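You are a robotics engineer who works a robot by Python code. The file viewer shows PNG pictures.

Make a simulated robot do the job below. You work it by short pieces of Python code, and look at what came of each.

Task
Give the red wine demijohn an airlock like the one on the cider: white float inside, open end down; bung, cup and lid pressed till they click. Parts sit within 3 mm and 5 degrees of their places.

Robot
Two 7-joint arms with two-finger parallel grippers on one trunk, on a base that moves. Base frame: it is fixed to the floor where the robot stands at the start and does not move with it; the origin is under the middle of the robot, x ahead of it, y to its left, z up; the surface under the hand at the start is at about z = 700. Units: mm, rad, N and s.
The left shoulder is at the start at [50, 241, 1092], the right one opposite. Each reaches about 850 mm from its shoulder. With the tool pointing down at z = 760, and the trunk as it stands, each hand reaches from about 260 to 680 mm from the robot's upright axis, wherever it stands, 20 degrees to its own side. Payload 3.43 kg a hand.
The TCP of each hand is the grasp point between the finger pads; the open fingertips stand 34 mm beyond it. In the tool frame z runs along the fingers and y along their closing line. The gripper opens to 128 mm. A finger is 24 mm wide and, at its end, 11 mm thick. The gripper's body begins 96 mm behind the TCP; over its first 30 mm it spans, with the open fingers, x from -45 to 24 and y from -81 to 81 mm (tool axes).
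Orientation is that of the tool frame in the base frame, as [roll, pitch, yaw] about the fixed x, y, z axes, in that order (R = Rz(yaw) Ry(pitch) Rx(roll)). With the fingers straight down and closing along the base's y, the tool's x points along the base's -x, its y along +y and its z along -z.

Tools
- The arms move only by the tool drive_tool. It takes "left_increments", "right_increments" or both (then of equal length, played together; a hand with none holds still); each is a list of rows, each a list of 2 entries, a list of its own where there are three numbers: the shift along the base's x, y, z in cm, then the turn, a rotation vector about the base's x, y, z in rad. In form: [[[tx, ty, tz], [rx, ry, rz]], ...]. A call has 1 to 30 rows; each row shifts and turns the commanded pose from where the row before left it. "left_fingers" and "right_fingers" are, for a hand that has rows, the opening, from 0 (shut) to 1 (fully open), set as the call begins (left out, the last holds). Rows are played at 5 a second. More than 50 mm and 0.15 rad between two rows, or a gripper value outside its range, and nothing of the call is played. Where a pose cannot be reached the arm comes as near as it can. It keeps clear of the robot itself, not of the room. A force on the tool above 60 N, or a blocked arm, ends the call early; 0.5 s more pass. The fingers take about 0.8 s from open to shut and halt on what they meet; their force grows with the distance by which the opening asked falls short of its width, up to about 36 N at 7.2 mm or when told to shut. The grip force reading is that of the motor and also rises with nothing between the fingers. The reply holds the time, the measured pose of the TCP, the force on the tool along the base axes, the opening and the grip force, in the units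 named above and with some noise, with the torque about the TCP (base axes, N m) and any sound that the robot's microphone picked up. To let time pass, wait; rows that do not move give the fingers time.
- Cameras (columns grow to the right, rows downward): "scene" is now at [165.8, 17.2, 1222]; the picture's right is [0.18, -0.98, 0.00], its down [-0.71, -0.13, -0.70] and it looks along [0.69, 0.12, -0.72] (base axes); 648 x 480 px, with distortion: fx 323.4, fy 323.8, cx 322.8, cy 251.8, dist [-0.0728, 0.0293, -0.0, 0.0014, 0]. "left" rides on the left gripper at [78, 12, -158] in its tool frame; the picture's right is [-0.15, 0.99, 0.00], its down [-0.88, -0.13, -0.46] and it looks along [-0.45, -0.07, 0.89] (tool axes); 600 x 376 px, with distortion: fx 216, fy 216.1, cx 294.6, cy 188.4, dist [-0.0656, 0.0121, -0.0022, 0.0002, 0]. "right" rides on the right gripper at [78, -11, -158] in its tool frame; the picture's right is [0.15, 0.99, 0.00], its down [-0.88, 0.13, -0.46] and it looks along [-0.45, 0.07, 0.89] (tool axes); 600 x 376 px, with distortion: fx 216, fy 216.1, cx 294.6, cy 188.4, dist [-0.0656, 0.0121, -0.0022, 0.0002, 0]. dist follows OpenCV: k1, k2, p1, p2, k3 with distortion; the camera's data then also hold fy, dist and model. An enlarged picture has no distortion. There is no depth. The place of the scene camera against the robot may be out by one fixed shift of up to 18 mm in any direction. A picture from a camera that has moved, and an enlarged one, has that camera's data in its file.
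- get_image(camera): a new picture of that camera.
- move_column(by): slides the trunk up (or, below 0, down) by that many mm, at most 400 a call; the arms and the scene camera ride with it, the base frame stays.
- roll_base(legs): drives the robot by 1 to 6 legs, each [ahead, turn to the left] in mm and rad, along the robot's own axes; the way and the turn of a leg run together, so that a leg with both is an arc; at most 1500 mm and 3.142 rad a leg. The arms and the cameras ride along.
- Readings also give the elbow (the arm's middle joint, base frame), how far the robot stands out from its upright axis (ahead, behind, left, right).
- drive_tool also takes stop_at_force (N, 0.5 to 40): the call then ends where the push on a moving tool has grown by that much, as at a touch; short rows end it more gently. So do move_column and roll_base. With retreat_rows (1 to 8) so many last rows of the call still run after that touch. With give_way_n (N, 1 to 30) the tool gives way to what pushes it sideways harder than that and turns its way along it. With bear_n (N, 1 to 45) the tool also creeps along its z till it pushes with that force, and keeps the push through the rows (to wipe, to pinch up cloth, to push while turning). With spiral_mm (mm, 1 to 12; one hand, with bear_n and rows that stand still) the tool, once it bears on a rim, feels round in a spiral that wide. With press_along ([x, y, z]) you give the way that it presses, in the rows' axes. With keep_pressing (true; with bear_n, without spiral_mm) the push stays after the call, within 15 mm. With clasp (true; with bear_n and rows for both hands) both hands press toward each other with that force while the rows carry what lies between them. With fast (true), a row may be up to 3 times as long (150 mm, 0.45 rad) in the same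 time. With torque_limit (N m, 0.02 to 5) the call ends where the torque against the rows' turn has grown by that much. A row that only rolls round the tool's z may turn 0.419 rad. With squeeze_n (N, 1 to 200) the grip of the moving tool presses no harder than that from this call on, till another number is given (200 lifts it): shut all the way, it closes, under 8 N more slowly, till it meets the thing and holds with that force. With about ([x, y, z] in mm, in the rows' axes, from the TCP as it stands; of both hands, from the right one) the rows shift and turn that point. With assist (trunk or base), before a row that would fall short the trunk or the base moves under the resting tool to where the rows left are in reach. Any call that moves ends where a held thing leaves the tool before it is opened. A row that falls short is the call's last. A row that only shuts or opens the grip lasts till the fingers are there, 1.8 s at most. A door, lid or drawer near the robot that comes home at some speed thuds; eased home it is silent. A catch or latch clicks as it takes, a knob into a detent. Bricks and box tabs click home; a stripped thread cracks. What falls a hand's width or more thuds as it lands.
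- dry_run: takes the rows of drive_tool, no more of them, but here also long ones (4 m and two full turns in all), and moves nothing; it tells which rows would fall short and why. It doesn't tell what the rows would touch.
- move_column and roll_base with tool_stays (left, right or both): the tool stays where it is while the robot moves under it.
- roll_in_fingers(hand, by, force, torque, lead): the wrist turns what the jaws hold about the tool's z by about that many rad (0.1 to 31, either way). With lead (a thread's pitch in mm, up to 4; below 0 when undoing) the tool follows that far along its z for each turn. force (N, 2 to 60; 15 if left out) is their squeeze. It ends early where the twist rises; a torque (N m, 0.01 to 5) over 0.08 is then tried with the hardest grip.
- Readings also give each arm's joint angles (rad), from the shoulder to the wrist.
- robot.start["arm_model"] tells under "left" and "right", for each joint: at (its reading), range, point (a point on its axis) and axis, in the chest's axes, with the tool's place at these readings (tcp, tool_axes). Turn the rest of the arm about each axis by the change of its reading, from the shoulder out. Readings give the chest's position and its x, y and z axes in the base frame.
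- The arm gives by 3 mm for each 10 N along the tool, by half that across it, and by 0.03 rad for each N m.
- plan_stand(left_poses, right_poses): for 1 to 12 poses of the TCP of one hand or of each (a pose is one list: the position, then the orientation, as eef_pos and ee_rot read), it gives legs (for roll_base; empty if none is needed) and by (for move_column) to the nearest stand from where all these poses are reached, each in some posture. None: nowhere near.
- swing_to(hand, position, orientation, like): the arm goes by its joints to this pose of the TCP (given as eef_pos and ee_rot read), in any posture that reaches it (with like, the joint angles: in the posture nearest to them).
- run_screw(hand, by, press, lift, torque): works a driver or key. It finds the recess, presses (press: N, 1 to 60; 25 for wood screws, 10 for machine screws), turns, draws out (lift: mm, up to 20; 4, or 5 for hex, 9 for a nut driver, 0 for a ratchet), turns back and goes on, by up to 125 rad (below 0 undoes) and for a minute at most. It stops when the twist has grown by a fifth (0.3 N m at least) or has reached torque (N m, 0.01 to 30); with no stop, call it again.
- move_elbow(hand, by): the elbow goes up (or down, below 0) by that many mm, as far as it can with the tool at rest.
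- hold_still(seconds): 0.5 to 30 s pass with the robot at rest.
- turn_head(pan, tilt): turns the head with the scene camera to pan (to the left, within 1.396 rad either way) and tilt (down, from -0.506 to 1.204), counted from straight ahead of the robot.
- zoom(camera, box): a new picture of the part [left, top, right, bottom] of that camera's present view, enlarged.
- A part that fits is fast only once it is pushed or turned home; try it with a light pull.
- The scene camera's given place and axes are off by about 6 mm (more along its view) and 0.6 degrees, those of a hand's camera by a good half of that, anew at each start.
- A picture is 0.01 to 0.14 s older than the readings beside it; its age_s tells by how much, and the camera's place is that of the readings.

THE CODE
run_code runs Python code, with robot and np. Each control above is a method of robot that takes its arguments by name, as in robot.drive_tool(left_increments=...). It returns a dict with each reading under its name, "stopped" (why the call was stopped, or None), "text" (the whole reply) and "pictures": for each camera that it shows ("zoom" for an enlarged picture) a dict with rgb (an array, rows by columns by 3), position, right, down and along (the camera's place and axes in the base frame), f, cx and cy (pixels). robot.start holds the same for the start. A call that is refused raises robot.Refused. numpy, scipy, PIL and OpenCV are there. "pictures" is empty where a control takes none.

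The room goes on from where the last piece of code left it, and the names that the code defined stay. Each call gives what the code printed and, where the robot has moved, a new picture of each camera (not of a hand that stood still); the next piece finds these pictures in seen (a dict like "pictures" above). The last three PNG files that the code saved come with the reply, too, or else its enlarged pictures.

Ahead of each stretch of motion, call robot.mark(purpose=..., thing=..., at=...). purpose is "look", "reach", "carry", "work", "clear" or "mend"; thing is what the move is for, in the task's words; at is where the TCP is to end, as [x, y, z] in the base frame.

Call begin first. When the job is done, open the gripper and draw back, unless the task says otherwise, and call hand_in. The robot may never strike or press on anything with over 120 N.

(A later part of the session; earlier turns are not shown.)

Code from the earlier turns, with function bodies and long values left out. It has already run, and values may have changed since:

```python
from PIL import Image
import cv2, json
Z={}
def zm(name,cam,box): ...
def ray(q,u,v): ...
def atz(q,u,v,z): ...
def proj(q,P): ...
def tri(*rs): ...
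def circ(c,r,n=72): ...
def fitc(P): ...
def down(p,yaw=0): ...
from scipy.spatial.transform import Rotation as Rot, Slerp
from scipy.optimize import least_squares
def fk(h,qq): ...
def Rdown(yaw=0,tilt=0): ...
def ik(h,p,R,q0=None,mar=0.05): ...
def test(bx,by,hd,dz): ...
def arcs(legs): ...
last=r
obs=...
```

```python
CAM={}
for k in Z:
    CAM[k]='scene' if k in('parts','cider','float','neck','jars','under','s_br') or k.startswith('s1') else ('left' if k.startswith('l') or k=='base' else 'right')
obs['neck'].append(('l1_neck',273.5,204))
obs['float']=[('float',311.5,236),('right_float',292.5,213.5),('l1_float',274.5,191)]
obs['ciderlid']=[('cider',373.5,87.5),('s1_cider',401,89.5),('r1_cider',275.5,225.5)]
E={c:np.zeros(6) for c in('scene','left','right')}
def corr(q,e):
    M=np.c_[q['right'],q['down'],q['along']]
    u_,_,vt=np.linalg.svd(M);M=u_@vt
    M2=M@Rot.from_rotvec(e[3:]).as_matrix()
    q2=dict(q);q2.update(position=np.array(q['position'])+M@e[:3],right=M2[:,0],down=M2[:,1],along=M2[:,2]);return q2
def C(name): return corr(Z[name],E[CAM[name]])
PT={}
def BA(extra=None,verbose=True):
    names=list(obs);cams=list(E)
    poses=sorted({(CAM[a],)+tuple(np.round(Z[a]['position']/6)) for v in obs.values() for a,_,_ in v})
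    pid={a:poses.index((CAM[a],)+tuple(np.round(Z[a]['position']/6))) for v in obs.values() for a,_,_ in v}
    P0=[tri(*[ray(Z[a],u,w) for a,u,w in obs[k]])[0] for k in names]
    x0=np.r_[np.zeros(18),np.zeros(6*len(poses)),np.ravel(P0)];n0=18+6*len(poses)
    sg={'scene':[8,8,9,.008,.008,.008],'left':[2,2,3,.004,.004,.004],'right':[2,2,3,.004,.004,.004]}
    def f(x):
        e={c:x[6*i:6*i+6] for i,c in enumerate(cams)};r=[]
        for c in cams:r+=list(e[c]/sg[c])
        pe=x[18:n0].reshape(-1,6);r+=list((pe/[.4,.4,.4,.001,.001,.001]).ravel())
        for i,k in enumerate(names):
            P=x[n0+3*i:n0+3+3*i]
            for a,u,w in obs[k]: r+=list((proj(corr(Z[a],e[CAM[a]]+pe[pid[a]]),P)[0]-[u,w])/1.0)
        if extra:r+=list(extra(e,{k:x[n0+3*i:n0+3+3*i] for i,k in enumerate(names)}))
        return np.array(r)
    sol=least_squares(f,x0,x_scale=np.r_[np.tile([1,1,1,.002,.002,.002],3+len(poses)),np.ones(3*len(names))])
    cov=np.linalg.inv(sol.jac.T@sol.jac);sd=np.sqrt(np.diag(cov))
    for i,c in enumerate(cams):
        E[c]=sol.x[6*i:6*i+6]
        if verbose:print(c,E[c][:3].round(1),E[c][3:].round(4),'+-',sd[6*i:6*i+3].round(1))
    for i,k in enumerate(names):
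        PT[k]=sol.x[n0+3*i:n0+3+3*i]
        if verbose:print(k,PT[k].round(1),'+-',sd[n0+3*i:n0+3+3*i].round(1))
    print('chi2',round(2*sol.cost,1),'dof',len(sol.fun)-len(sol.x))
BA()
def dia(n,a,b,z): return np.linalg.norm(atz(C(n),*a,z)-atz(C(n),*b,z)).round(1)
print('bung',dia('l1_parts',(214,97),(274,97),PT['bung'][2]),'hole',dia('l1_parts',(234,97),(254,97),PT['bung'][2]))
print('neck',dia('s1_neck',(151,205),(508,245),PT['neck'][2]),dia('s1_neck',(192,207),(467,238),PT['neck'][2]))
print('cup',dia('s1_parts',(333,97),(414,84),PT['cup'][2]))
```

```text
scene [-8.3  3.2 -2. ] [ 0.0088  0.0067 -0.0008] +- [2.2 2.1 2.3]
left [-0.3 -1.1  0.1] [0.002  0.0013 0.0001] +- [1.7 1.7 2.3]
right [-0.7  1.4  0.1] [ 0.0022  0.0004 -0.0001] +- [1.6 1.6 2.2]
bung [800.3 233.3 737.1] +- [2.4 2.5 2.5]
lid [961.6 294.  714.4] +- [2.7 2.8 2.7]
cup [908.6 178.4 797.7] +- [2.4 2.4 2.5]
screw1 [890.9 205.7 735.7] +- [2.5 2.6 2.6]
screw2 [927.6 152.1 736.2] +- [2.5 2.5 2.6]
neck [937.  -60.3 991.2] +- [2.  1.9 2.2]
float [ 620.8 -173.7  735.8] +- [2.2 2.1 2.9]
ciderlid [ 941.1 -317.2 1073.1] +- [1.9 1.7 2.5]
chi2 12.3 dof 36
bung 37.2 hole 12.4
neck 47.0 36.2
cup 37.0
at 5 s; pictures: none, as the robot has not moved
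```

```python
from scipy.interpolate import CubicSpline, PchipInterpolator
def pose(h,r=None):
    r=r or last
    return np.array(r[h+'_eef_pos'],float),Rot.from_euler('xyz',r[h+'_ee_rot']).as_matrix()
def path(p0,R0_,pts,R1=None,n=None,step=40):
    P=np.array([p0]+[np.array(a,float) for a in pts]);d=np.r_[0,np.cumsum(np.linalg.norm(np.diff(P,axis=0),axis=1)+1e-6)]
    cs=PchipInterpolator(d,P);tt=np.linspace(0,d[-1],400);Q=cs(tt);al=np.r_[0,np.cumsum(np.linalg.norm(np.diff(Q,axis=0),axis=1))]
    rv=np.zeros(3) if R1 is None else Rot.from_matrix(R1@R0_.T).as_rotvec()
    if n is None:n=int(max(2,np.ceil(1.4*al[-1]/step),np.ceil(1.4*np.linalg.norm(rv)/.13)))
    u=np.linspace(0,1,n+1);w=0.25*u+0.75*(3*u**2-2*u**3)
    Pn=cs(np.interp(w*al[-1],al,tt)) if al[-1]>1e-6 else np.repeat(P[:1],n+1,0)
    return [[(np.diff(Pn,axis=0)[i]/10).tolist(),(rv*(w[i+1]-w[i])).tolist()] for i in range(n)]
ZR=[[0,0,0],[0,0,0]]
def show(r,hs=('left','right')):
    print('t',r['time_s'],'stopped:',r['stopped'])
    for h in hs:
        if h+'_eef_pos' in r: print(h,r[h+'_eef_pos'],r[h+'_ee_rot'],'F',r[h+'_ft_force'],'T',r[h+'_ft_torque'],'w',r[h+'_grip_width'],'g',r[h+'_grasp_force'],'elbow',r[h+'_elbow'],'q',r[h+'_joint angles'])
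    known=('left_','right_','time_s','trunk','robot x','stands','chest','head')
    for ln in r['text'].split('\n'):
        if not ln.startswith(known):print('  >',ln)
    print('chest',r.get('chest position'))
def drive(**k):
    global last
    r=robot.drive_tool(**k);last={**last,**r};show(r,[h for h in('left','right') if h+'_increments' in k]);return r
YL=-0.17
pl,Rl=pose('left');pr,Rr=pose('right')
rl=path(pl,Rl,[[800,233,850]],Rdown(YL),n=15)
rr=path(pr,Rr,[[790,-205,1180],[660,-180,980]],Rdown(0.3),n=15)
print(robot.dry_run(left_increments=rl,right_increments=rr)['text'])
robot.mark(purpose='reach',thing='bung',at=[800,233,850])
r=drive(left_increments=rl,right_increments=rr,left_fingers=0.5,right_fingers=0.42)
```

```text
every row is in reach
t 8.7 stopped: None
left [799.8, 232.4, 848.4] [3.137, 0.0, 2.97] F [0.6, 0.3, 0.2] T [0.02, 0.04, -0.04] w 64.4 g 0.0 elbow [705.4, 491.4, 1196.3] q [1.546, 1.035, -1.997, 2.108, 1.316, -1.199, 1.115]
right [660.8, -179.0, 982.9] [-3.141, 0.003, -2.84] F [-0.1, 0.0, -0.4] T [0.0, 0.0, 0.02] w 53.5 g 0.0 elbow [579.6, -463.3, 1274.5] q [1.902, 0.862, -1.885, 2.431, 1.665, -1.372, 1.063]
  > left joints allow a turn about the tool's z of: [4.189, -1.92]
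  > right joints allow a turn about the tool's z of: [1.92, -4.014]
chest [402.2, 35.9, 1211.4]
at 9 s; pictures: scene, right, left
```

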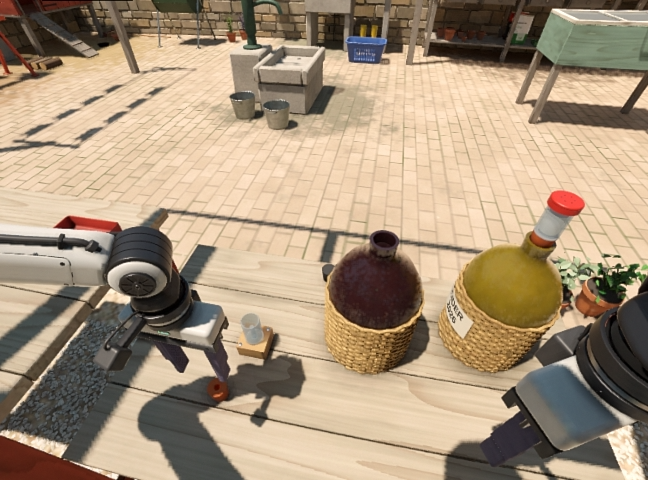

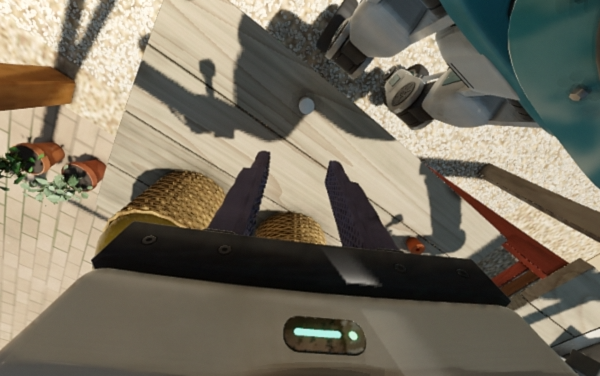

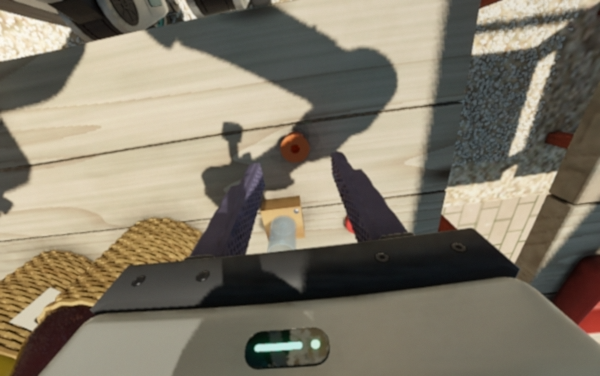

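```python
def zm(name,cam,box,save=True):
    r=robot.zoom(camera=cam,box=box); q=r['pictures']['zoom']; Z[name]=q; CAM[name]=cam
    q['pose']=pose(cam) if cam!='scene' else None
    if save:Image.fromarray(q['rgb']).save(f'z_{name}.png')
    return q
zm('l2_bung','left',[235,120,355,195])
zm('l2_cup','left',[235,185,335,255])
zm('r2_float','right',[245,90,365,180])
for k in('l2_bung','r2_float'):
    q=Z[k];p,R=q['pose'];print(k,q['f'],R.T@(q['position']-p),(R.T@np.c_[q['right'],q['down'],q['along']]).T.round(4))
```

```text
l2_bung 1068.7 [  75.8932891    11.7240538  -157.04781193] [[-1.455e-01  9.894e-01  9.000e-04]
 [-8.805e-01 -1.290e-01 -4.562e-01]
 [-4.512e-01 -6.720e-02  8.898e-01]]
r2_float 888.4 [  77.50197397  -10.71112634 -157.22689275] [[ 0.1465  0.9892 -0.0012]
 [-0.8819  0.1301 -0.4532]
 [-0.448   0.0674  0.8914]]
at 9 s; pictures: z_l2_bung.png, z_l2_cup.png, z_r2_float.png
```

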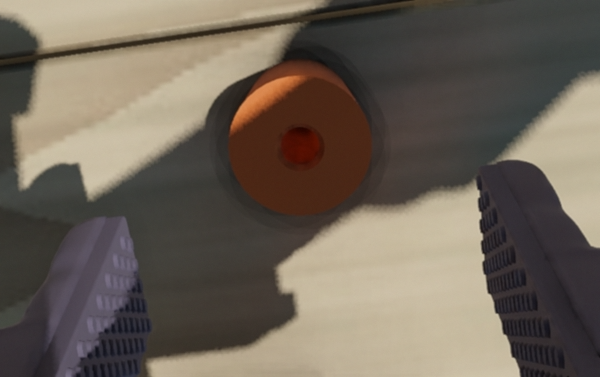

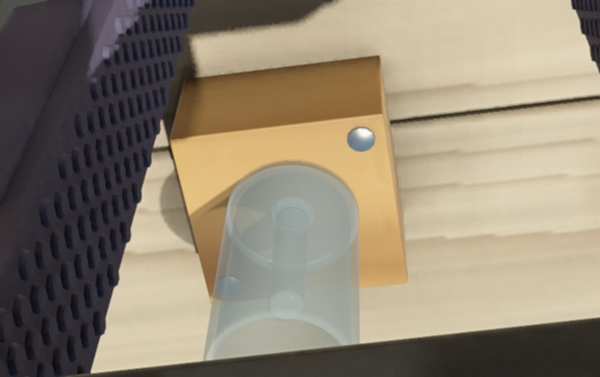

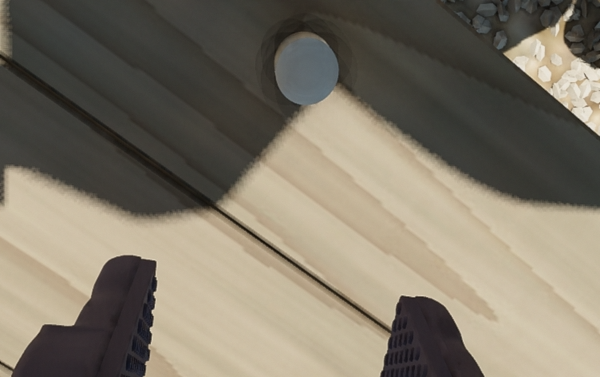

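```python
for i in range(4):
    r=robot.get_image(camera='left');q=r['pictures']['left'];print(q['position'],q['along'],r.get('left_eef_pos'),r.get('left_ee_rot'),r.get('time_s'))
print(r.keys())
def overlay(name,polys,out=None,sc=2,q=None):
    q=q or C(name);im=cv2.resize(q['rgb'],None,fx=sc,fy=sc,interpolation=cv2.INTER_CUBIC).copy()
    for P,col in polys:
        for u,v in proj(q,P):
            cv2.circle(im,(int(round((u+.5)*sc-.5)),int(round((v+.5)*sc-.5))),1,col,-1)
    Image.fromarray(im).save(out or f'o_{name}.png')
p,R=pose('left');w=last['left_grip_width']/2
tips=np.array([[x,s_*w,34] for s_ in(-1,1) for x in np.linspace(-12,12,7)])
overlay('l2_bung',[(p+tips@R.T,(0,255,0)),(circ(PT['bung'],18.6),(0,255,255))])
zm('l2_f1','left',[235,150,280,190]);zm('l2_f2','left',[318,140,363,180])
```

```text
[ 726.9  256.2 1005.5] [ 0.4338 -0.1392 -0.8901] None None None
[ 726.9  256.2 1005.5] [ 0.4338 -0.1392 -0.8901] None None None
[ 726.9  256.2 1005.5] [ 0.4338 -0.1392 -0.8901] None None None
[ 726.9  256.2 1005.5] [ 0.4338 -0.1392 -0.8901] None None None
dict_keys(['stopped', 'text', 'taken', 'pictures'])
at 9 s; pictures: o_l2_bung.png, z_l2_f1.png, z_l2_f2.png
```

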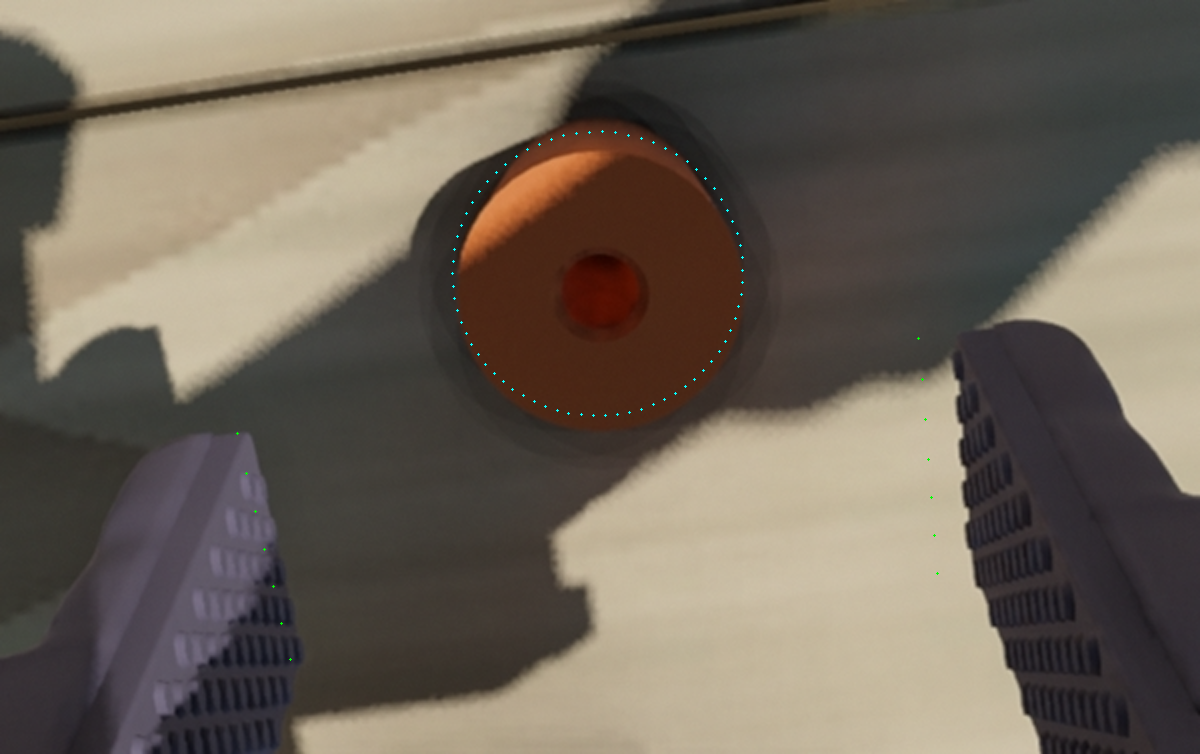

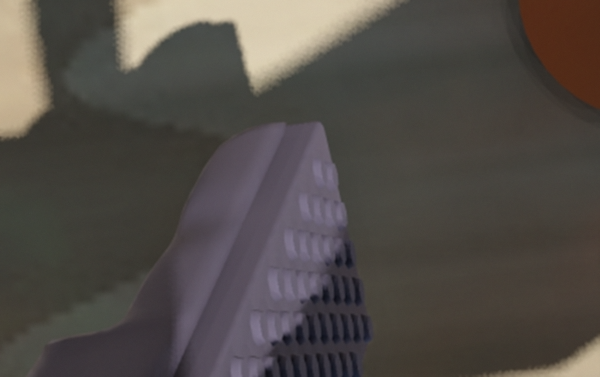

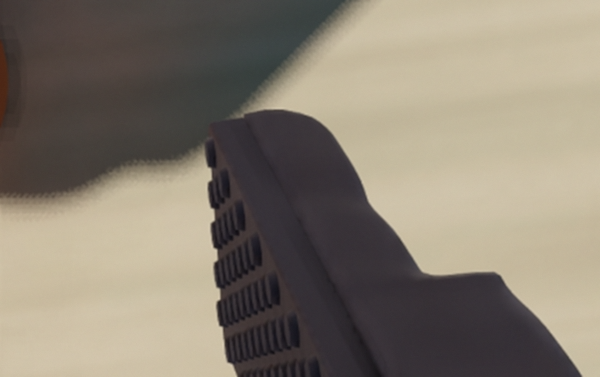

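```python
MP={'left':[],'right':[]}
def camM(q):
    M=np.c_[q['right'],q['down'],q['along']];u_,_,vt=np.linalg.svd(M);return u_@vt
def addmount(h,q,r):
    p,R=pose(h,r);MP[h].append((R.T@(q['position']-p),R.T@camM(q)))
def mount(h):
    return np.mean([a for a,b in MP[h]],0),Rot.from_matrix([b for a,b in MP[h]]).mean().as_matrix()
r1={'left_eef_pos':[749.3,171.0,1266.6],'left_ee_rot':[-3.14,0.001,2.981],'right_eef_pos':[948.5,-231.6,1262.0],'right_ee_rot':[3.141,0.0,2.978]}
for h,a,b in(('left','l1_parts','l2_bung'),('right','r1_parts','r2_float')):
    addmount(h,robot.start['pictures'][h],robot.start);addmount(h,Z[a],r1);addmount(h,Z[b],last)
    print(h,[a.round(1) for a,b in MP[h]],mount(h)[1].T.round(4))
# nominal mounts are mirror images: pool them
ml,Ml=mount('left');mr,Mr=mount('right');Sy=np.diag([1,-1,1.]);Sx=np.diag([-1,1,1.])
Mp=Rot.from_matrix([Ml,Sy@Mr@Sx]).mean().as_matrix()
MT={'left':(np.array([77.8,11.5,-157.8]),Mp),'right':(np.array([77.8,-11.5,-157.8]),Sy@Mp@Sx)}
print(Mp.T.round(4))
def tool(q,h):
    m,M=MT[h];R=camM(q)@M.T;return np.array(q['position'])-R@m,R
def now(h): return tool(robot.get_image(camera=h)['pictures'][h],h)
for h in('left','right'):
    p,R=now(h);print(h,p.round(1),Rot.from_matrix(R).as_euler('xyz').round(4))
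zm('r2_f1','right',[240,135,285,175]);zm('r2_f2','right',[312,145,357,185])
```

```text
left [array([  76.7,   10.9, -158.5]), array([  78.5,   10.9, -157.5]), array([  75.9,   11.7, -157. ])] [[-1.459e-01  9.893e-01  7.000e-04]
 [-8.806e-01 -1.296e-01 -4.559e-01]
 [-4.509e-01 -6.720e-02  8.900e-01]]
right [array([  76.7,  -10.5, -157.4]), array([  78.9,  -11.6, -157.9]), array([  77.5,  -10.7, -157.2])] [[ 1.467e-01  9.892e-01 -7.000e-04]
 [-8.810e-01  1.303e-01 -4.548e-01]
 [-4.498e-01  6.730e-02  8.906e-01]]
[[-1.463e-01  9.892e-01  7.000e-04]
 [-8.808e-01 -1.299e-01 -4.553e-01]
 [-4.504e-01 -6.720e-02  8.903e-01]]
left [801.9 232.3 847.7] [3.1374e+00 9.0000e-04 2.9709e+00]
right [ 660.5 -178.2  982.1] [-3.1411e+00  5.0000e-04 -2.8398e+00]
at 9 s; pictures: z_r2_f1.png, z_r2_f2.png
```

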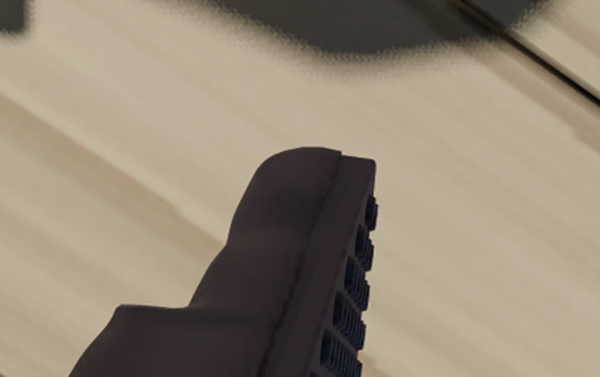

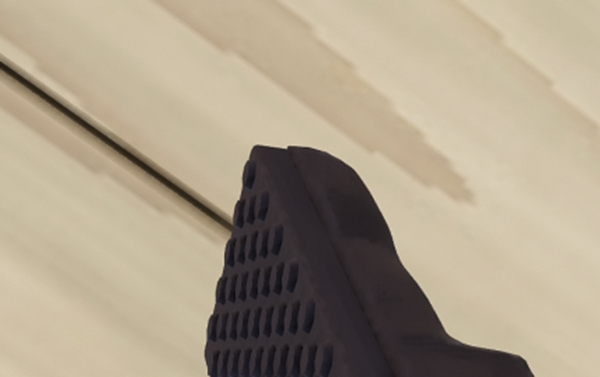

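```python
print(last['pictures']['left']['position'],seen['left']['position'],Z['l2_bung']['position'])
r=robot.hold_still(seconds=0.5);show(r);last={**last,**r}
for h in('left','right'):
    p,R=now(h);print(h,p.round(1),Rot.from_matrix(R).as_euler('xyz').round(4))
obs['bung'].append(('l2_bung',300.7,146.5))
obs['screw1'].append(('l2_cup',361,139))
obs['float'].append(('r2_float',307,68))
FO=[('l2_f1',(322,122),-1,64.2),('l2_f2',(209,123),1,64.2),('r2_f1',(377,160),-1,53.6),('r2_f2',(255,146),1,53.6)]
def fing(e,pts):
    r=[]
    for n,uv,sg,w in FO:
        h=CAM[n];p,R=tool(Z[n],h);o,d=ray(corr(Z[n],e[h]),*uv);o=R.T@(o-p);d=R.T@d
        P=o+d*(34-o[2])/d[2];r.append((P[0],P[1]-sg*(w/2+1)))
    r=np.array(r);fing.last=r
    return [(r[0,1]+r[1,1])/2/.3,(r[2,1]+r[3,1])/2/.3,(r[:2,0].mean()-12)/.8,(r[2:,0].mean()-12)/.8,(r[:2,0].mean()-r[2:,0].mean())/.3]
fing({c:np.zeros(6) for c in E},None);print(fing.last.round(2))
BA(fing);fing(E,None);print(fing.last.round(2))
```

```text
Traceback (most recent call last):
  File "code18", line 2, in <module>
    print(last['pictures']['left']['position'],seen['left']['position'],Z['l2_bung']['position'])
          ~~~~~~~~~~~~~~~~^^^^^^^^
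KeyError: 'left'
at 9 s; pictures: none, as the robot has not moved
```

```python
r=robot.hold_still(seconds=0.5);show(r);last={**last,**r}
for h in('left','right'):
    p,R=now(h);print(h,p.round(1),Rot.from_matrix(R).as_euler('xyz').round(4))
obs['bung'].append(('l2_bung',300.7,146.5))
obs['screw1'].append(('l2_cup',361,139))
obs['float'].append(('r2_float',307,68))
FO=[('l2_f1',(322,122),-1,64.2),('l2_f2',(209,123),1,64.2),('r2_f1',(377,160),-1,53.6),('r2_f2',(255,146),1,53.6)]
def fing(e,pts):
    r=[]
    for n,uv,sg,w in FO:
        h=CAM[n];p,R=tool(Z[n],h);o,d=ray(corr(Z[n],e[h]),*uv);o=R.T@(o-p);d=R.T@d
        P=o+d*(34-o[2])/d[2];r.append((P[0],P[1]-sg*(w/2+1)))
    r=np.array(r);fing.last=r
    return [(r[0,1]+r[1,1])/2/.3,(r[2,1]+r[3,1])/2/.3,(r[:2,0].mean()-12)/.8,(r[2:,0].mean()-12)/.8,(r[:2,0].mean()-r[2:,0].mean())/.3]
fing({c:np.zeros(6) for c in E},None);print(fing.last.round(2))
BA(fing);fing(E,None);print(fing.last.round(2))
```

```text
t 9.2 stopped: None
left [799.6, 232.4, 848.7] [3.139, 0.001, 2.97] F [0.3, 0.1, -1.1] T [-0.04, 0.05, 0.0] w 64.4 g 0.2 elbow [705.4, 491.4, 1196.3] q [1.546, 1.035, -1.997, 2.11, 1.316, -1.199, 1.117]
right [660.8, -179.1, 983.3] [-3.139, 0.001, -2.842] F [0.9, 0.8, 0.1] T [0.0, -0.02, 0.03] w 53.5 g 0.1 elbow [579.6, -463.3, 1274.5] q [1.902, 0.864, -1.885, 2.431, 1.669, -1.372, 1.061]
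chest [402.1, 36.1, 1211.3]
left [801.6 232.2 848. ] [3.1380e+00 2.1000e-03 2.9708e+00]
right [ 660.4 -178.3  982.5] [-3.1412e+00  1.0000e-04 -2.8404e+00]
[[12.24  1.57]
 [12.2   2.46]
 [14.83  3.4 ]
 [14.72  3.55]]
scene [-5.4  2.2 -0.5] [0.0099 0.0074 0.0006] +- [1.6 1.6 1.9]
left [-2.   0.2  0.8] [-0.0003 -0.0002  0.0016] +- [0.5 0.7 2.1]
right [-3.8  2.   0.8] [ 0.0002 -0.      0.0016] +- [0.6 0.7 2.1]
bung [803.3 230.4 737.2] +- [1.  0.6 2.1]
lid [964.6 290.7 714.9] +- [1.3 0.9 2.3]
cup [911.2 175.2 798.1] +- [1.  0.7 2.1]
screw1 [893.7 202.4 736.2] +- [1.1 0.7 2.1]
screw2 [930.3 148.9 736.7] +- [1.1 0.8 2.1]
neck [938.8 -63.6 991.6] +- [0.8 0.5 1.9]
float [ 622.6 -176.3  736.2] +- [0.9 0.7 2.1]
ciderlid [ 942.2 -320.2 1073.4] +- [1.  0.8 2.1]
chi2 22.3 dof 47
[[12.22 -0.34]
 [12.06  0.32]
 [12.16 -0.04]
 [11.97  0.16]]
at 9 s; pictures: scene
```

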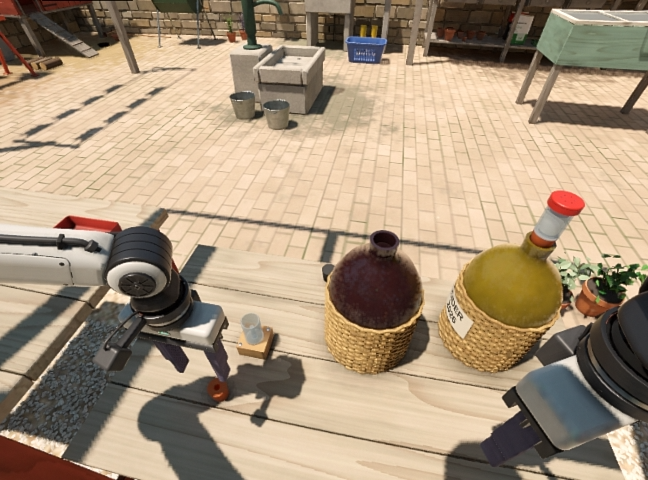

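```python
def goto(h,pts,R1=None,n=None,step=40,**k):
    p,R=now(h);rows=path(p,R,pts,R1,n,step)
    r=drive(**{h+'_increments':rows},**k);p,R=now(h)
    print('cam-derived',p.round(1),Rot.from_matrix(R).as_euler('xyz').round(4));return r
tg=[803.3,230.4,760]
robot.mark(purpose='reach',thing='bung',at=tg)
r=goto('left',[tg],Rdown(YL),n=6,left_fingers=0.42)
zm('l3_bung','left',[245,140,345,205]);zm('s3_bung','scene',[185,345,255,415])
```

```text
t 10.9 stopped: None
left [800.6, 230.7, 760.9] [3.139, 0.001, 2.97] F [-0.4, -0.1, 0.7] T [0.0, -0.01, 0.0] w 54.1 g 0.0 elbow [720.4, 468.7, 1159.1] q [1.349, 0.925, -2.051, 1.93, 1.161, -1.025, 1.147]
  > left joints allow a turn about the tool's z of: [4.189, -1.92]
chest [402.8, 35.5, 1214.2]
cam-derived [802.2 229.9 762.1] [3.1391e+00 1.9000e-03 2.9688e+00]
at 11 s; pictures: scene, left, z_l3_bung.png, z_s3_bung.png
```

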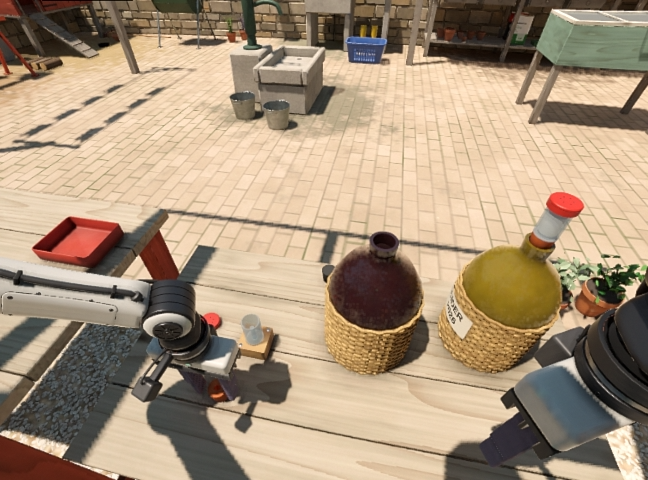

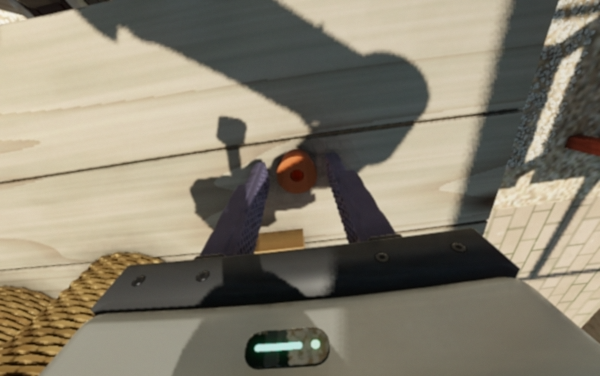

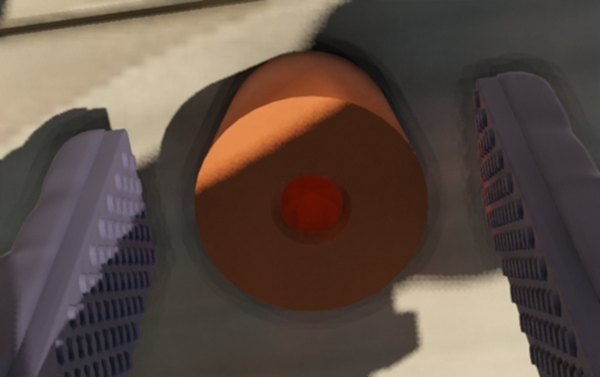

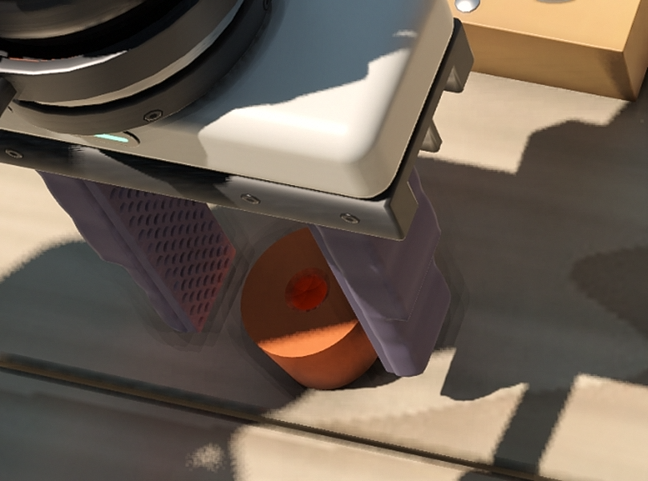

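```python
from scipy.ndimage import map_coordinates, gaussian_filter
def edgefit(name,c,r,ang=None,srch=8,it=3,fixr=False,q=None,R=np.eye(3),sig=1.0,ret=False):
    """fit a circle (plane through c, axes R) to colour edges; ang: list of (deg from, to) to use"""
    q=q or C(name);im=gaussian_filter(q['rgb'].astype(float),(sig,sig,0));c=np.array(c,float)
    t=np.radians(np.arange(0,360,3.) if ang is None else np.concatenate([np.arange(a,b,3.) for a,b in ang]))
    U=np.c_[np.cos(t),np.sin(t),0*t]@R.T
    for k in range(it):
        a=proj(q,c+r*U);b=proj(q,c+(r+.5)*U);n=b-a;n/=np.linalg.norm(n,axis=1)[:,None]
        s_=np.arange(-srch,srch+.01,.25);X=a[:,None]+s_[None,:,None]*n[:,None]
        V=np.stack([map_coordinates(im[...,j],[X[...,1],X[...,0]],order=1,mode='nearest') for j in range(3)],-1)
        G=np.linalg.norm(np.gradient(V,axis=1),axis=2);j=G.argmax(1);e=X[np.arange(len(t)),j]
        W=[]
        for u,v in e:
            o,d=ray(q,u,v);W.append(R.T@(o+d*((c-o)@R[:,2])/(d@R[:,2])-c))
        W=np.array(W)[:,:2]
        f=lambda x:np.linalg.norm(W-x[:2],axis=1)-(r if fixr else x[2])
        sol=least_squares(f,[0,0,r],loss='cauchy',f_scale=.12);c=c+R[:,:2]@sol.x[:2]
        if not fixr:r=sol.x[2]
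        srch=max(2.5,srch/2)
    res=np.abs(f(sol.x))
    print(name,'c',c.round(2),'d',round(2*r,2),'inl',(res<.3).mean().round(2),'px',proj(q,c)[0].round(1))
    return c,r
for z in(734,737,740):
    c2,_=edgefit('l2_bung',atz(C('l2_bung'),300.7,146.5,z),18.4,srch=5)
    c3,_=edgefit('l3_bung',atz(C('l3_bung'),311,203,z),18.4,srch=6)
c3,_=edgefit('l3_bung',atz(C('l3_bung'),311,203,737),18.4,srch=6)
obs['bung'].append(('l3_bung',*proj(C('l3_bung'),c3)[0]));obs['bung'].append(('s3_bung',307.5,290))
p3,R3=tool(Z['l3_bung'],'left')
def fing2(e,pts):
    r=fing(e,pts)
    for P,uv in(([12,28,34],(199,333)),([-12,28,34],(236,256))):
        r+=list((proj(corr(Z['s3_bung'],e['scene']),p3+R3@P)[0]-uv)/3.)
    return r
BA(fing2);print(np.round(fing2(E,None),1))
print('bung in tool',R3.T@(PT['bung']-p3))
```

```text
l2_bung c [804.76 230.02 734.  ] d 37.4 inl 0.95 px [299.6 147. ]
l3_bung c [805.57 228.84 734.  ] d 37.89 inl 0.98 px [310.6 207.7]
l2_bung c [803.89 230.29 737.  ] d 36.98 inl 0.95 px [299.6 147. ]
l3_bung c [804.3  229.21 737.  ] d 37.27 inl 0.98 px [310.6 207.7]
l2_bung c [803.03 230.55 740.  ] d 36.58 inl 0.95 px [299.6 147. ]
l3_bung c [803.03 229.59 740.  ] d 36.66 inl 0.98 px [310.6 207.7]
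l3_bung c [804.3  229.21 737.  ] d 37.27 inl 0.98 px [310.6 207.7]
scene [-4.9  1.6  0.7] [0.0103 0.0081 0.0007] +- [1.6 1.3 1.5]
left [-1.7  0.1  1.4] [-0.0017 -0.0015  0.0019] +- [0.5 0.6 1.7]
right [-3.8  2.   1.2] [-0.0006 -0.0005  0.0014] +- [0.5 0.7 1.8]
bung [804.1 229.5 737.4] +- [0.7 0.4 1.6]
lid [965.2 289.7 715.3] +- [1.1 0.7 1.8]
cup [911.9 174.4 798.3] +- [0.9 0.5 1.7]
screw1 [894.5 201.6 736.5] +- [0.9 0.5 1.7]
screw2 [931.  148.1 737. ] +- [0.9 0.6 1.7]
neck [939.3 -64.  991.7] +- [0.7 0.5 1.6]
float [ 623.3 -176.5  736.8] +- [0.8 0.6 1.8]
ciderlid [ 942.6 -320.3 1073.4] +- [0.9 0.7 1.9]
chi2 29.5 dof 55
[-0.1  0.1 -0.2 -0.3  0.2  0.3  0.7  0.3 -1.4]
bung in tool [-1.87044935 -0.10702638 24.69967553]
at 11 s; pictures: none, as the robot has not moved
```

```python
robot.mark(purpose='reach',thing='bung',at=[802,230,762])
r=drive(left_increments=[ZR],left_fingers=0.0,squeeze_n=30)
print(now('left')[0])
zm('l4_bung','left',[245,140,345,205])
```

```text
t 11.8 stopped: None
left [800.4, 230.5, 760.8] [3.139, 0.0, 2.97] F [0.4, -0.2, 0.9] T [-0.05, 0.02, 0.0] w 35.2 g 19.3 elbow [720.4, 468.7, 1159.1] q [1.347, 0.925, -2.051, 1.93, 1.164, -1.025, 1.145]
  > left joints allow a turn about the tool's z of: [4.189, -1.92]
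chest [402.8, 35.4, 1214.2]
[801.83584797 230.16586248 761.7236532 ]
at 12 s; pictures: scene, left, z_l4_bung.png
```

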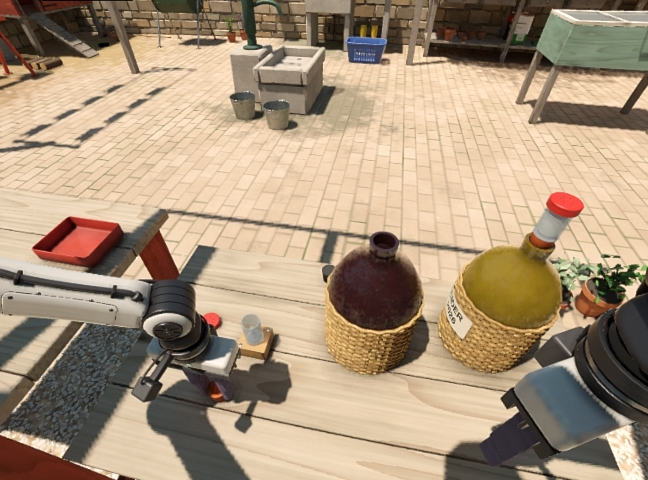

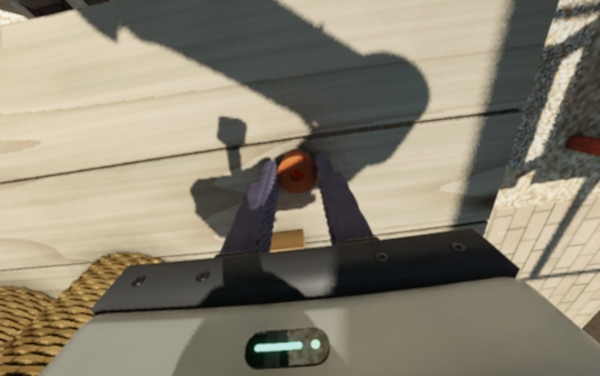

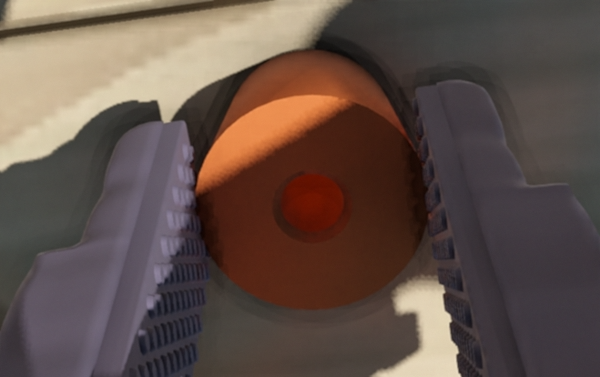

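```python
tg=[937.5,-63.6,1072]
robot.mark(purpose='carry',thing='bung',at=tg)
r=goto('left',[[803,226,850],[840,150,1030],[905,10,1092],tg],Rdown(YL),step=42)
zm('l5_bung','left',[245,125,345,205]);zm('s5_bung','scene',[345,185,430,265])
```

```text
t 16.0 stopped: None
left [937.3, -65.3, 1070.7] [-3.139, -0.004, 2.97] F [-0.6, -0.2, -0.1] T [0.01, -0.03, 0.01] w 34.9 g 28.2 elbow [782.9, 191.1, 1284.3] q [1.808, -0.019, -1.669, 0.915, 1.826, -1.635, 0.92]
  > left joints allow a turn about the tool's z of: [3.84, -2.094]
chest [400.8, 35.1, 1212.1]
cam-derived [ 938.   -65.  1072.1] [-3.1393 -0.0043  2.9706]
at 16 s; pictures: scene, left, z_l5_bung.png, z_s5_bung.png
```

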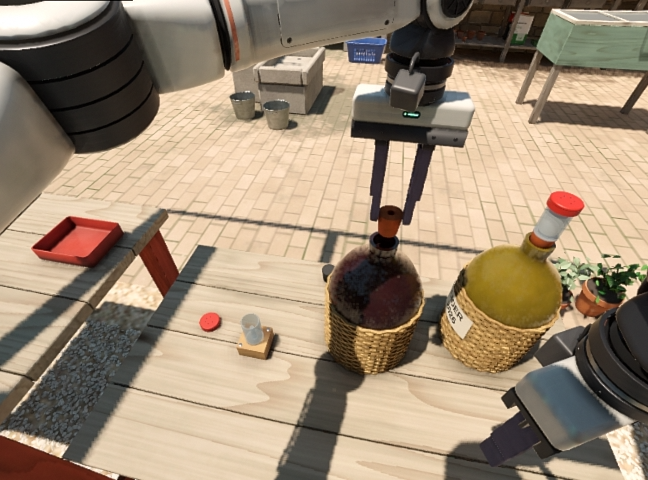

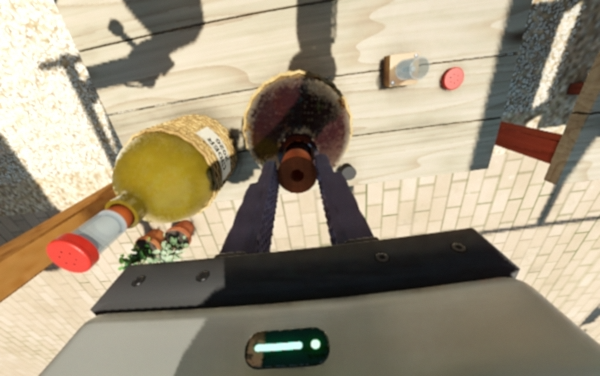

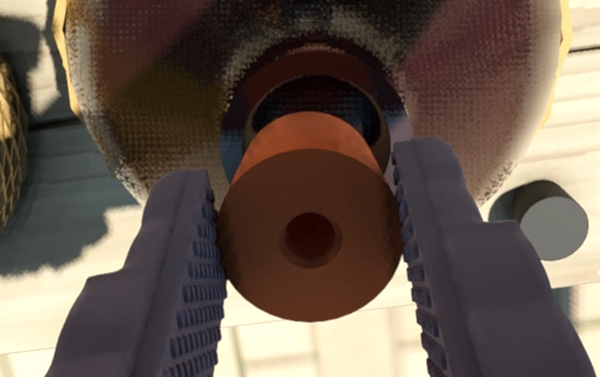

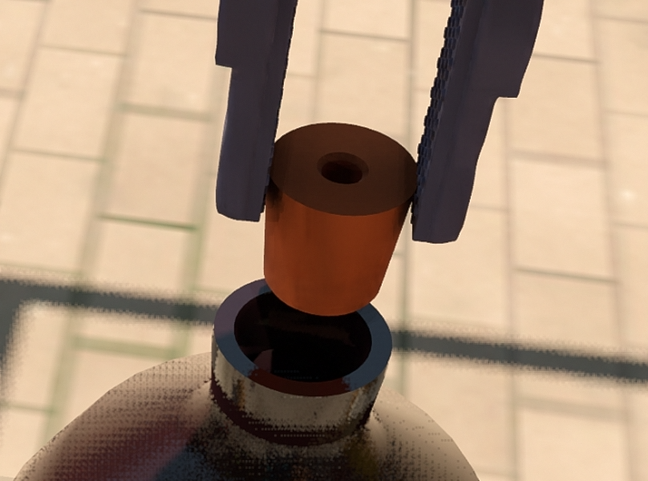

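```python
p5,R5=tool(Z['l5_bung'],'left')
b,_=edgefit('l5_bung',p5+R5@[-1.9,0,24.7],18.5,srch=6,ang=[(-60,50),(110,230)])
bs,_=edgefit('s5_bung',atz(C('s5_bung'),343,168,b[2]),18.5,srch=5)
n1,_=edgefit('l5_bung',PT['neck'],18.1,srch=6,ang=[(100,240)])
n2,_=edgefit('s5_bung',PT['neck'],23.5,srch=5,ang=[(50,290)])
n3,_=edgefit('s5_bung',PT['neck'],18.1,srch=5,ang=[(50,290)])
print('bung',tri(ray(C('l5_bung'),*proj(C('l5_bung'),b)[0]),ray(C('s5_bung'),*proj(C('s5_bung'),bs)[0])))
print('neck',tri(ray(C('l5_bung'),*proj(C('l5_bung'),n1)[0]),ray(C('s5_bung'),*proj(C('s5_bung'),n2)[0])))
bb=b+R5@[0,0,35.5]
for n in('l5_bung','s5_bung'):
    overlay(n,[(circ(b,18.5),(0,255,0)),(circ(bb,14.5),(255,255,0)),(circ(PT['neck'],18.1),(0,255,255)),(circ(PT['neck'],23.5),(0,255,255))])
```

```text
l5_bung c [ 939.78  -65.59 1047.39] d 36.91 inl 0.99 px [309.3 238.5]
s5_bung c [ 940.34  -65.91 1047.39] d 36.46 inl 0.81 px [342.5 167.6]
l5_bung c [939.32 -63.4  991.69] d 33.42 inl 0.98 px [315.9 143. ]
s5_bung c [940.56 -63.93 991.69] d 46.74 inl 0.9 px [302.2 333.7]
s5_bung c [940.59 -63.92 991.69] d 36.14 inl 0.99 px [302.1 333.6]
bung (array([ 939.46433056,  -65.58776256, 1048.08861899]), [np.float64(0.09092728119680854), np.float64(0.09092728119689493)])
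neck (array([938.74638726, -63.35285649, 993.4087827 ]), [np.float64(0.1098122813281832), np.float64(0.10981228132814616)])
at 16 s; pictures: o_l5_bung.png, o_s5_bung.png
```

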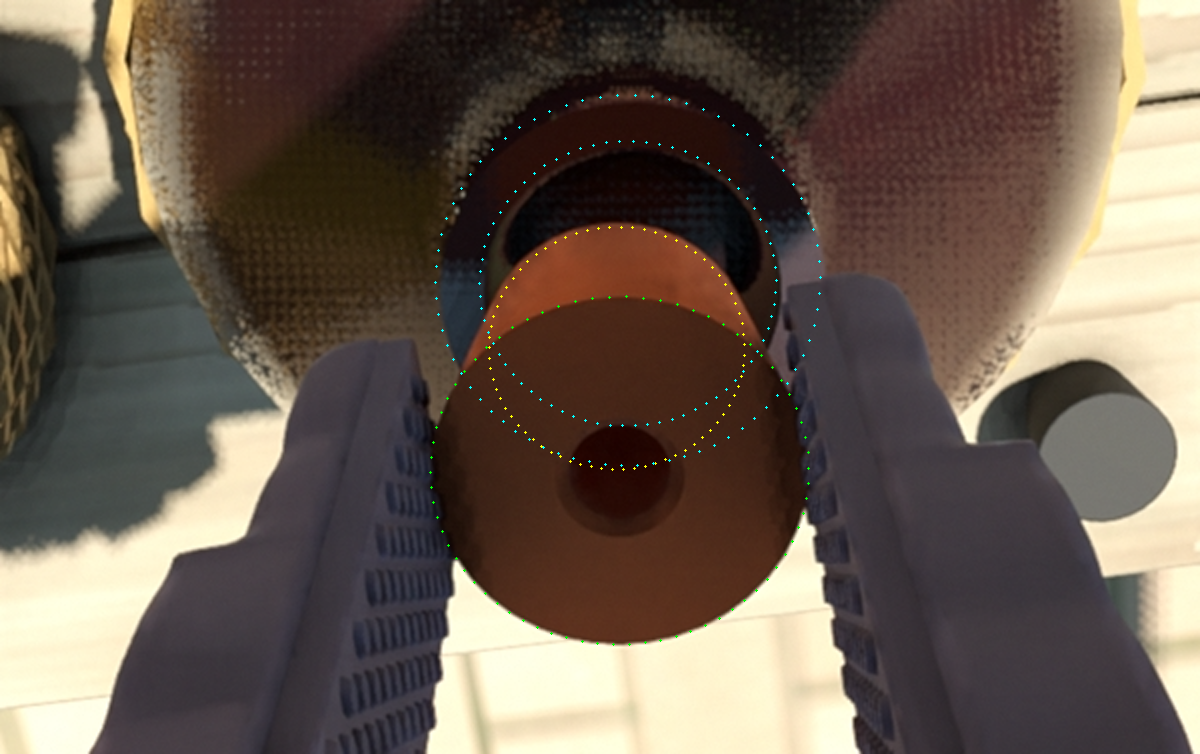

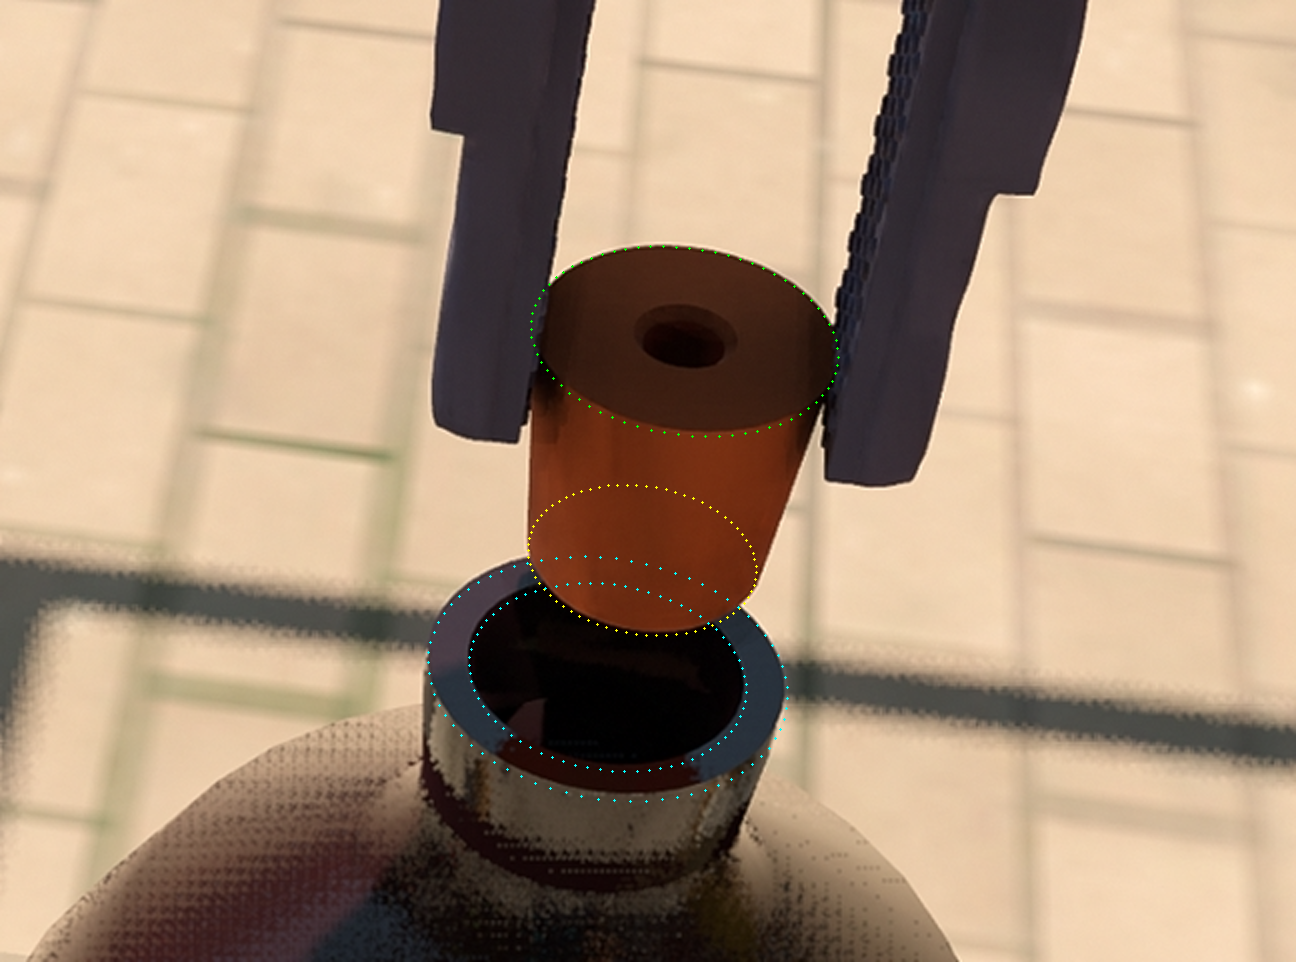

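```python
p,R=now('left');rv=Rot.from_matrix(Rdown(YL)@R.T).as_rotvec();print(rv)
rows=[[[0.015,0.095,-0.5],(rv/2).tolist()],[[0.015,0.095,-0.6],(rv/2).tolist()]]+[[[0,0,-0.5],[0,0,0]]]*3+[[[0,0,-0.3],[0,0,0]]]*6
robot.mark(purpose='carry',thing='bung',at=[938,-63,1033])
r=drive(left_increments=rows,stop_at_force=6)
print(now('left')[0])
zm('l6_bung','left',[245,125,345,205]);zm('s6_bung','scene',[345,195,430,270])
```

```text
[ 0.00148613 -0.00460633  0.00103401]
t 19.1 stopped: stopped in row 11 (left hand): the force on the tool changed by as much as was asked; the commanded pose now lies on the row's line, as far along as the tool got
left [937.8, -64.1, 1031.8] [-3.134, 0.007, 2.974] F [1.8, -2.5, -1.0] T [0.06, -0.08, -0.03] w 34.9 g 28.0 elbow [786.7, 197.5, 1266.9] q [1.761, 0.009, -1.723, 0.984, 1.81, -1.546, 0.953]
  > left joints allow a turn about the tool's z of: [3.84, -2.094]
  > heard: snap
  > stopped in row 11 (left hand): the force on the tool changed by as much as was asked; the commanded pose now lies on the row's line, as far along as the tool got
chest [403.1, 35.6, 1211.0]
[ 938.89850399  -62.35155416 1031.83243679]
at 19 s; pictures: scene, left, z_l6_bung.png, z_s6_bung.png
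```

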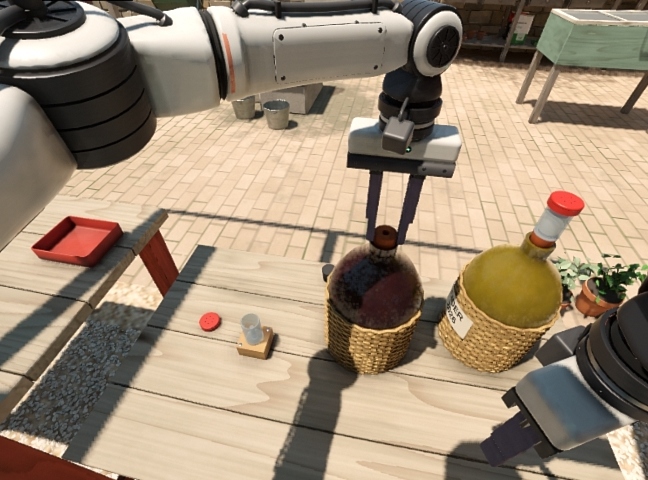

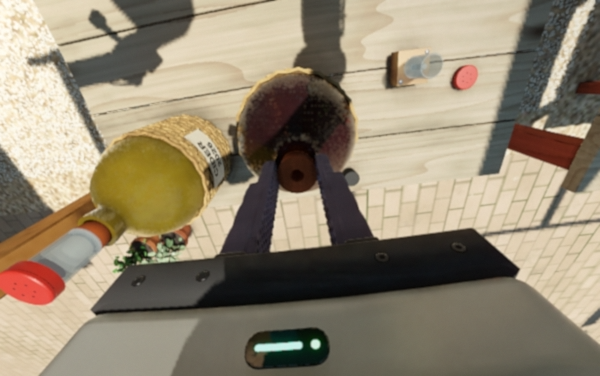

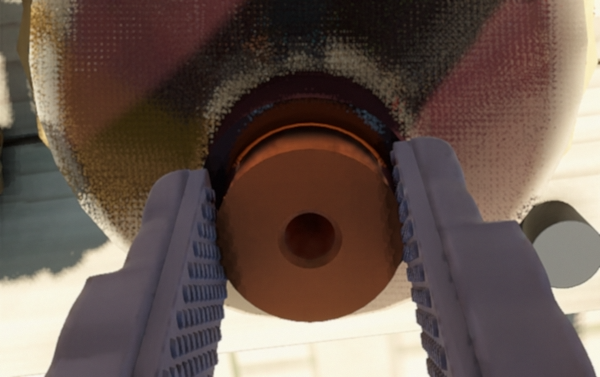

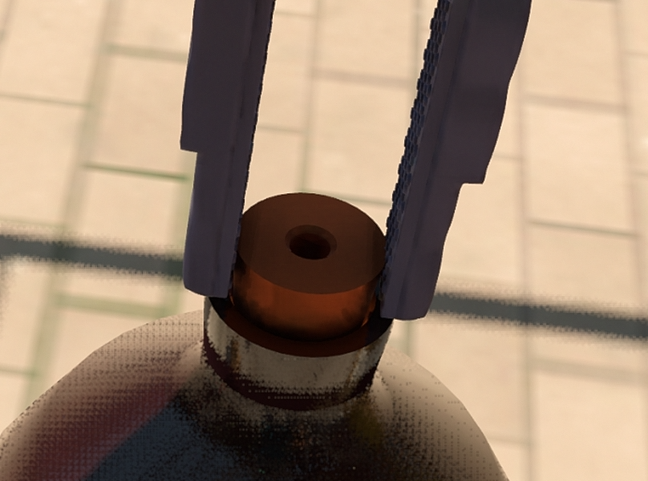

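```python
robot.mark(purpose='work',thing='bung',at=[938,-64,1033])
r=drive(left_increments=[[[0,0,0.06],[0,0,0]]]*2+[ZR]*3)
print(now('left')[0])
zm('s7_bung','scene',[345,195,430,270])
for n in('s6_bung','s7_bung'):
    nk,_=edgefit(n,[940.5,-63.9,991.7],23.4,srch=5,ang=[(90,250)],fixr=True)
    for z in(1006,1008):edgefit(n,atz(C(n),312,242,z),18.3,srch=5,ang=[(-60,40),(120,220)])
```

```text
t 20.1 stopped: None
left [937.7, -64.0, 1031.8] [-3.134, 0.008, 2.974] F [4.0, -5.9, -3.5] T [0.11, -0.1, 0.02] w 34.9 g 27.7 elbow [788.9, 202.1, 1269.0] q [1.763, 0.012, -1.723, 0.991, 1.808, -1.543, 0.956]
  > left joints allow a turn about the tool's z of: [3.84, -2.094]
chest [403.5, 35.4, 1211.1]
[ 939.53460907  -62.67945332 1032.31831424]
s6_bung c [940.44 -64.01 991.7 ] d 46.8 inl 0.94 px [301.3 289.8]
s6_bung c [ 942.24  -64.4  1006.  ] d 36.78 inl 0.96 px [310.3 241.7]
s6_bung c [ 940.    -63.82 1008.  ] d 36.56 inl 0.96 px [310.3 241.7]
s7_bung c [940.35 -64.03 991.7 ] d 46.8 inl 0.91 px [300.7 289.9]
s7_bung c [ 942.15  -64.44 1006.  ] d 36.78 inl 0.97 px [309.7 241.8]
s7_bung c [ 939.9   -63.87 1008.  ] d 36.55 inl 0.97 px [309.7 241.8]
at 20 s; pictures: scene, z_s7_bung.png
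```

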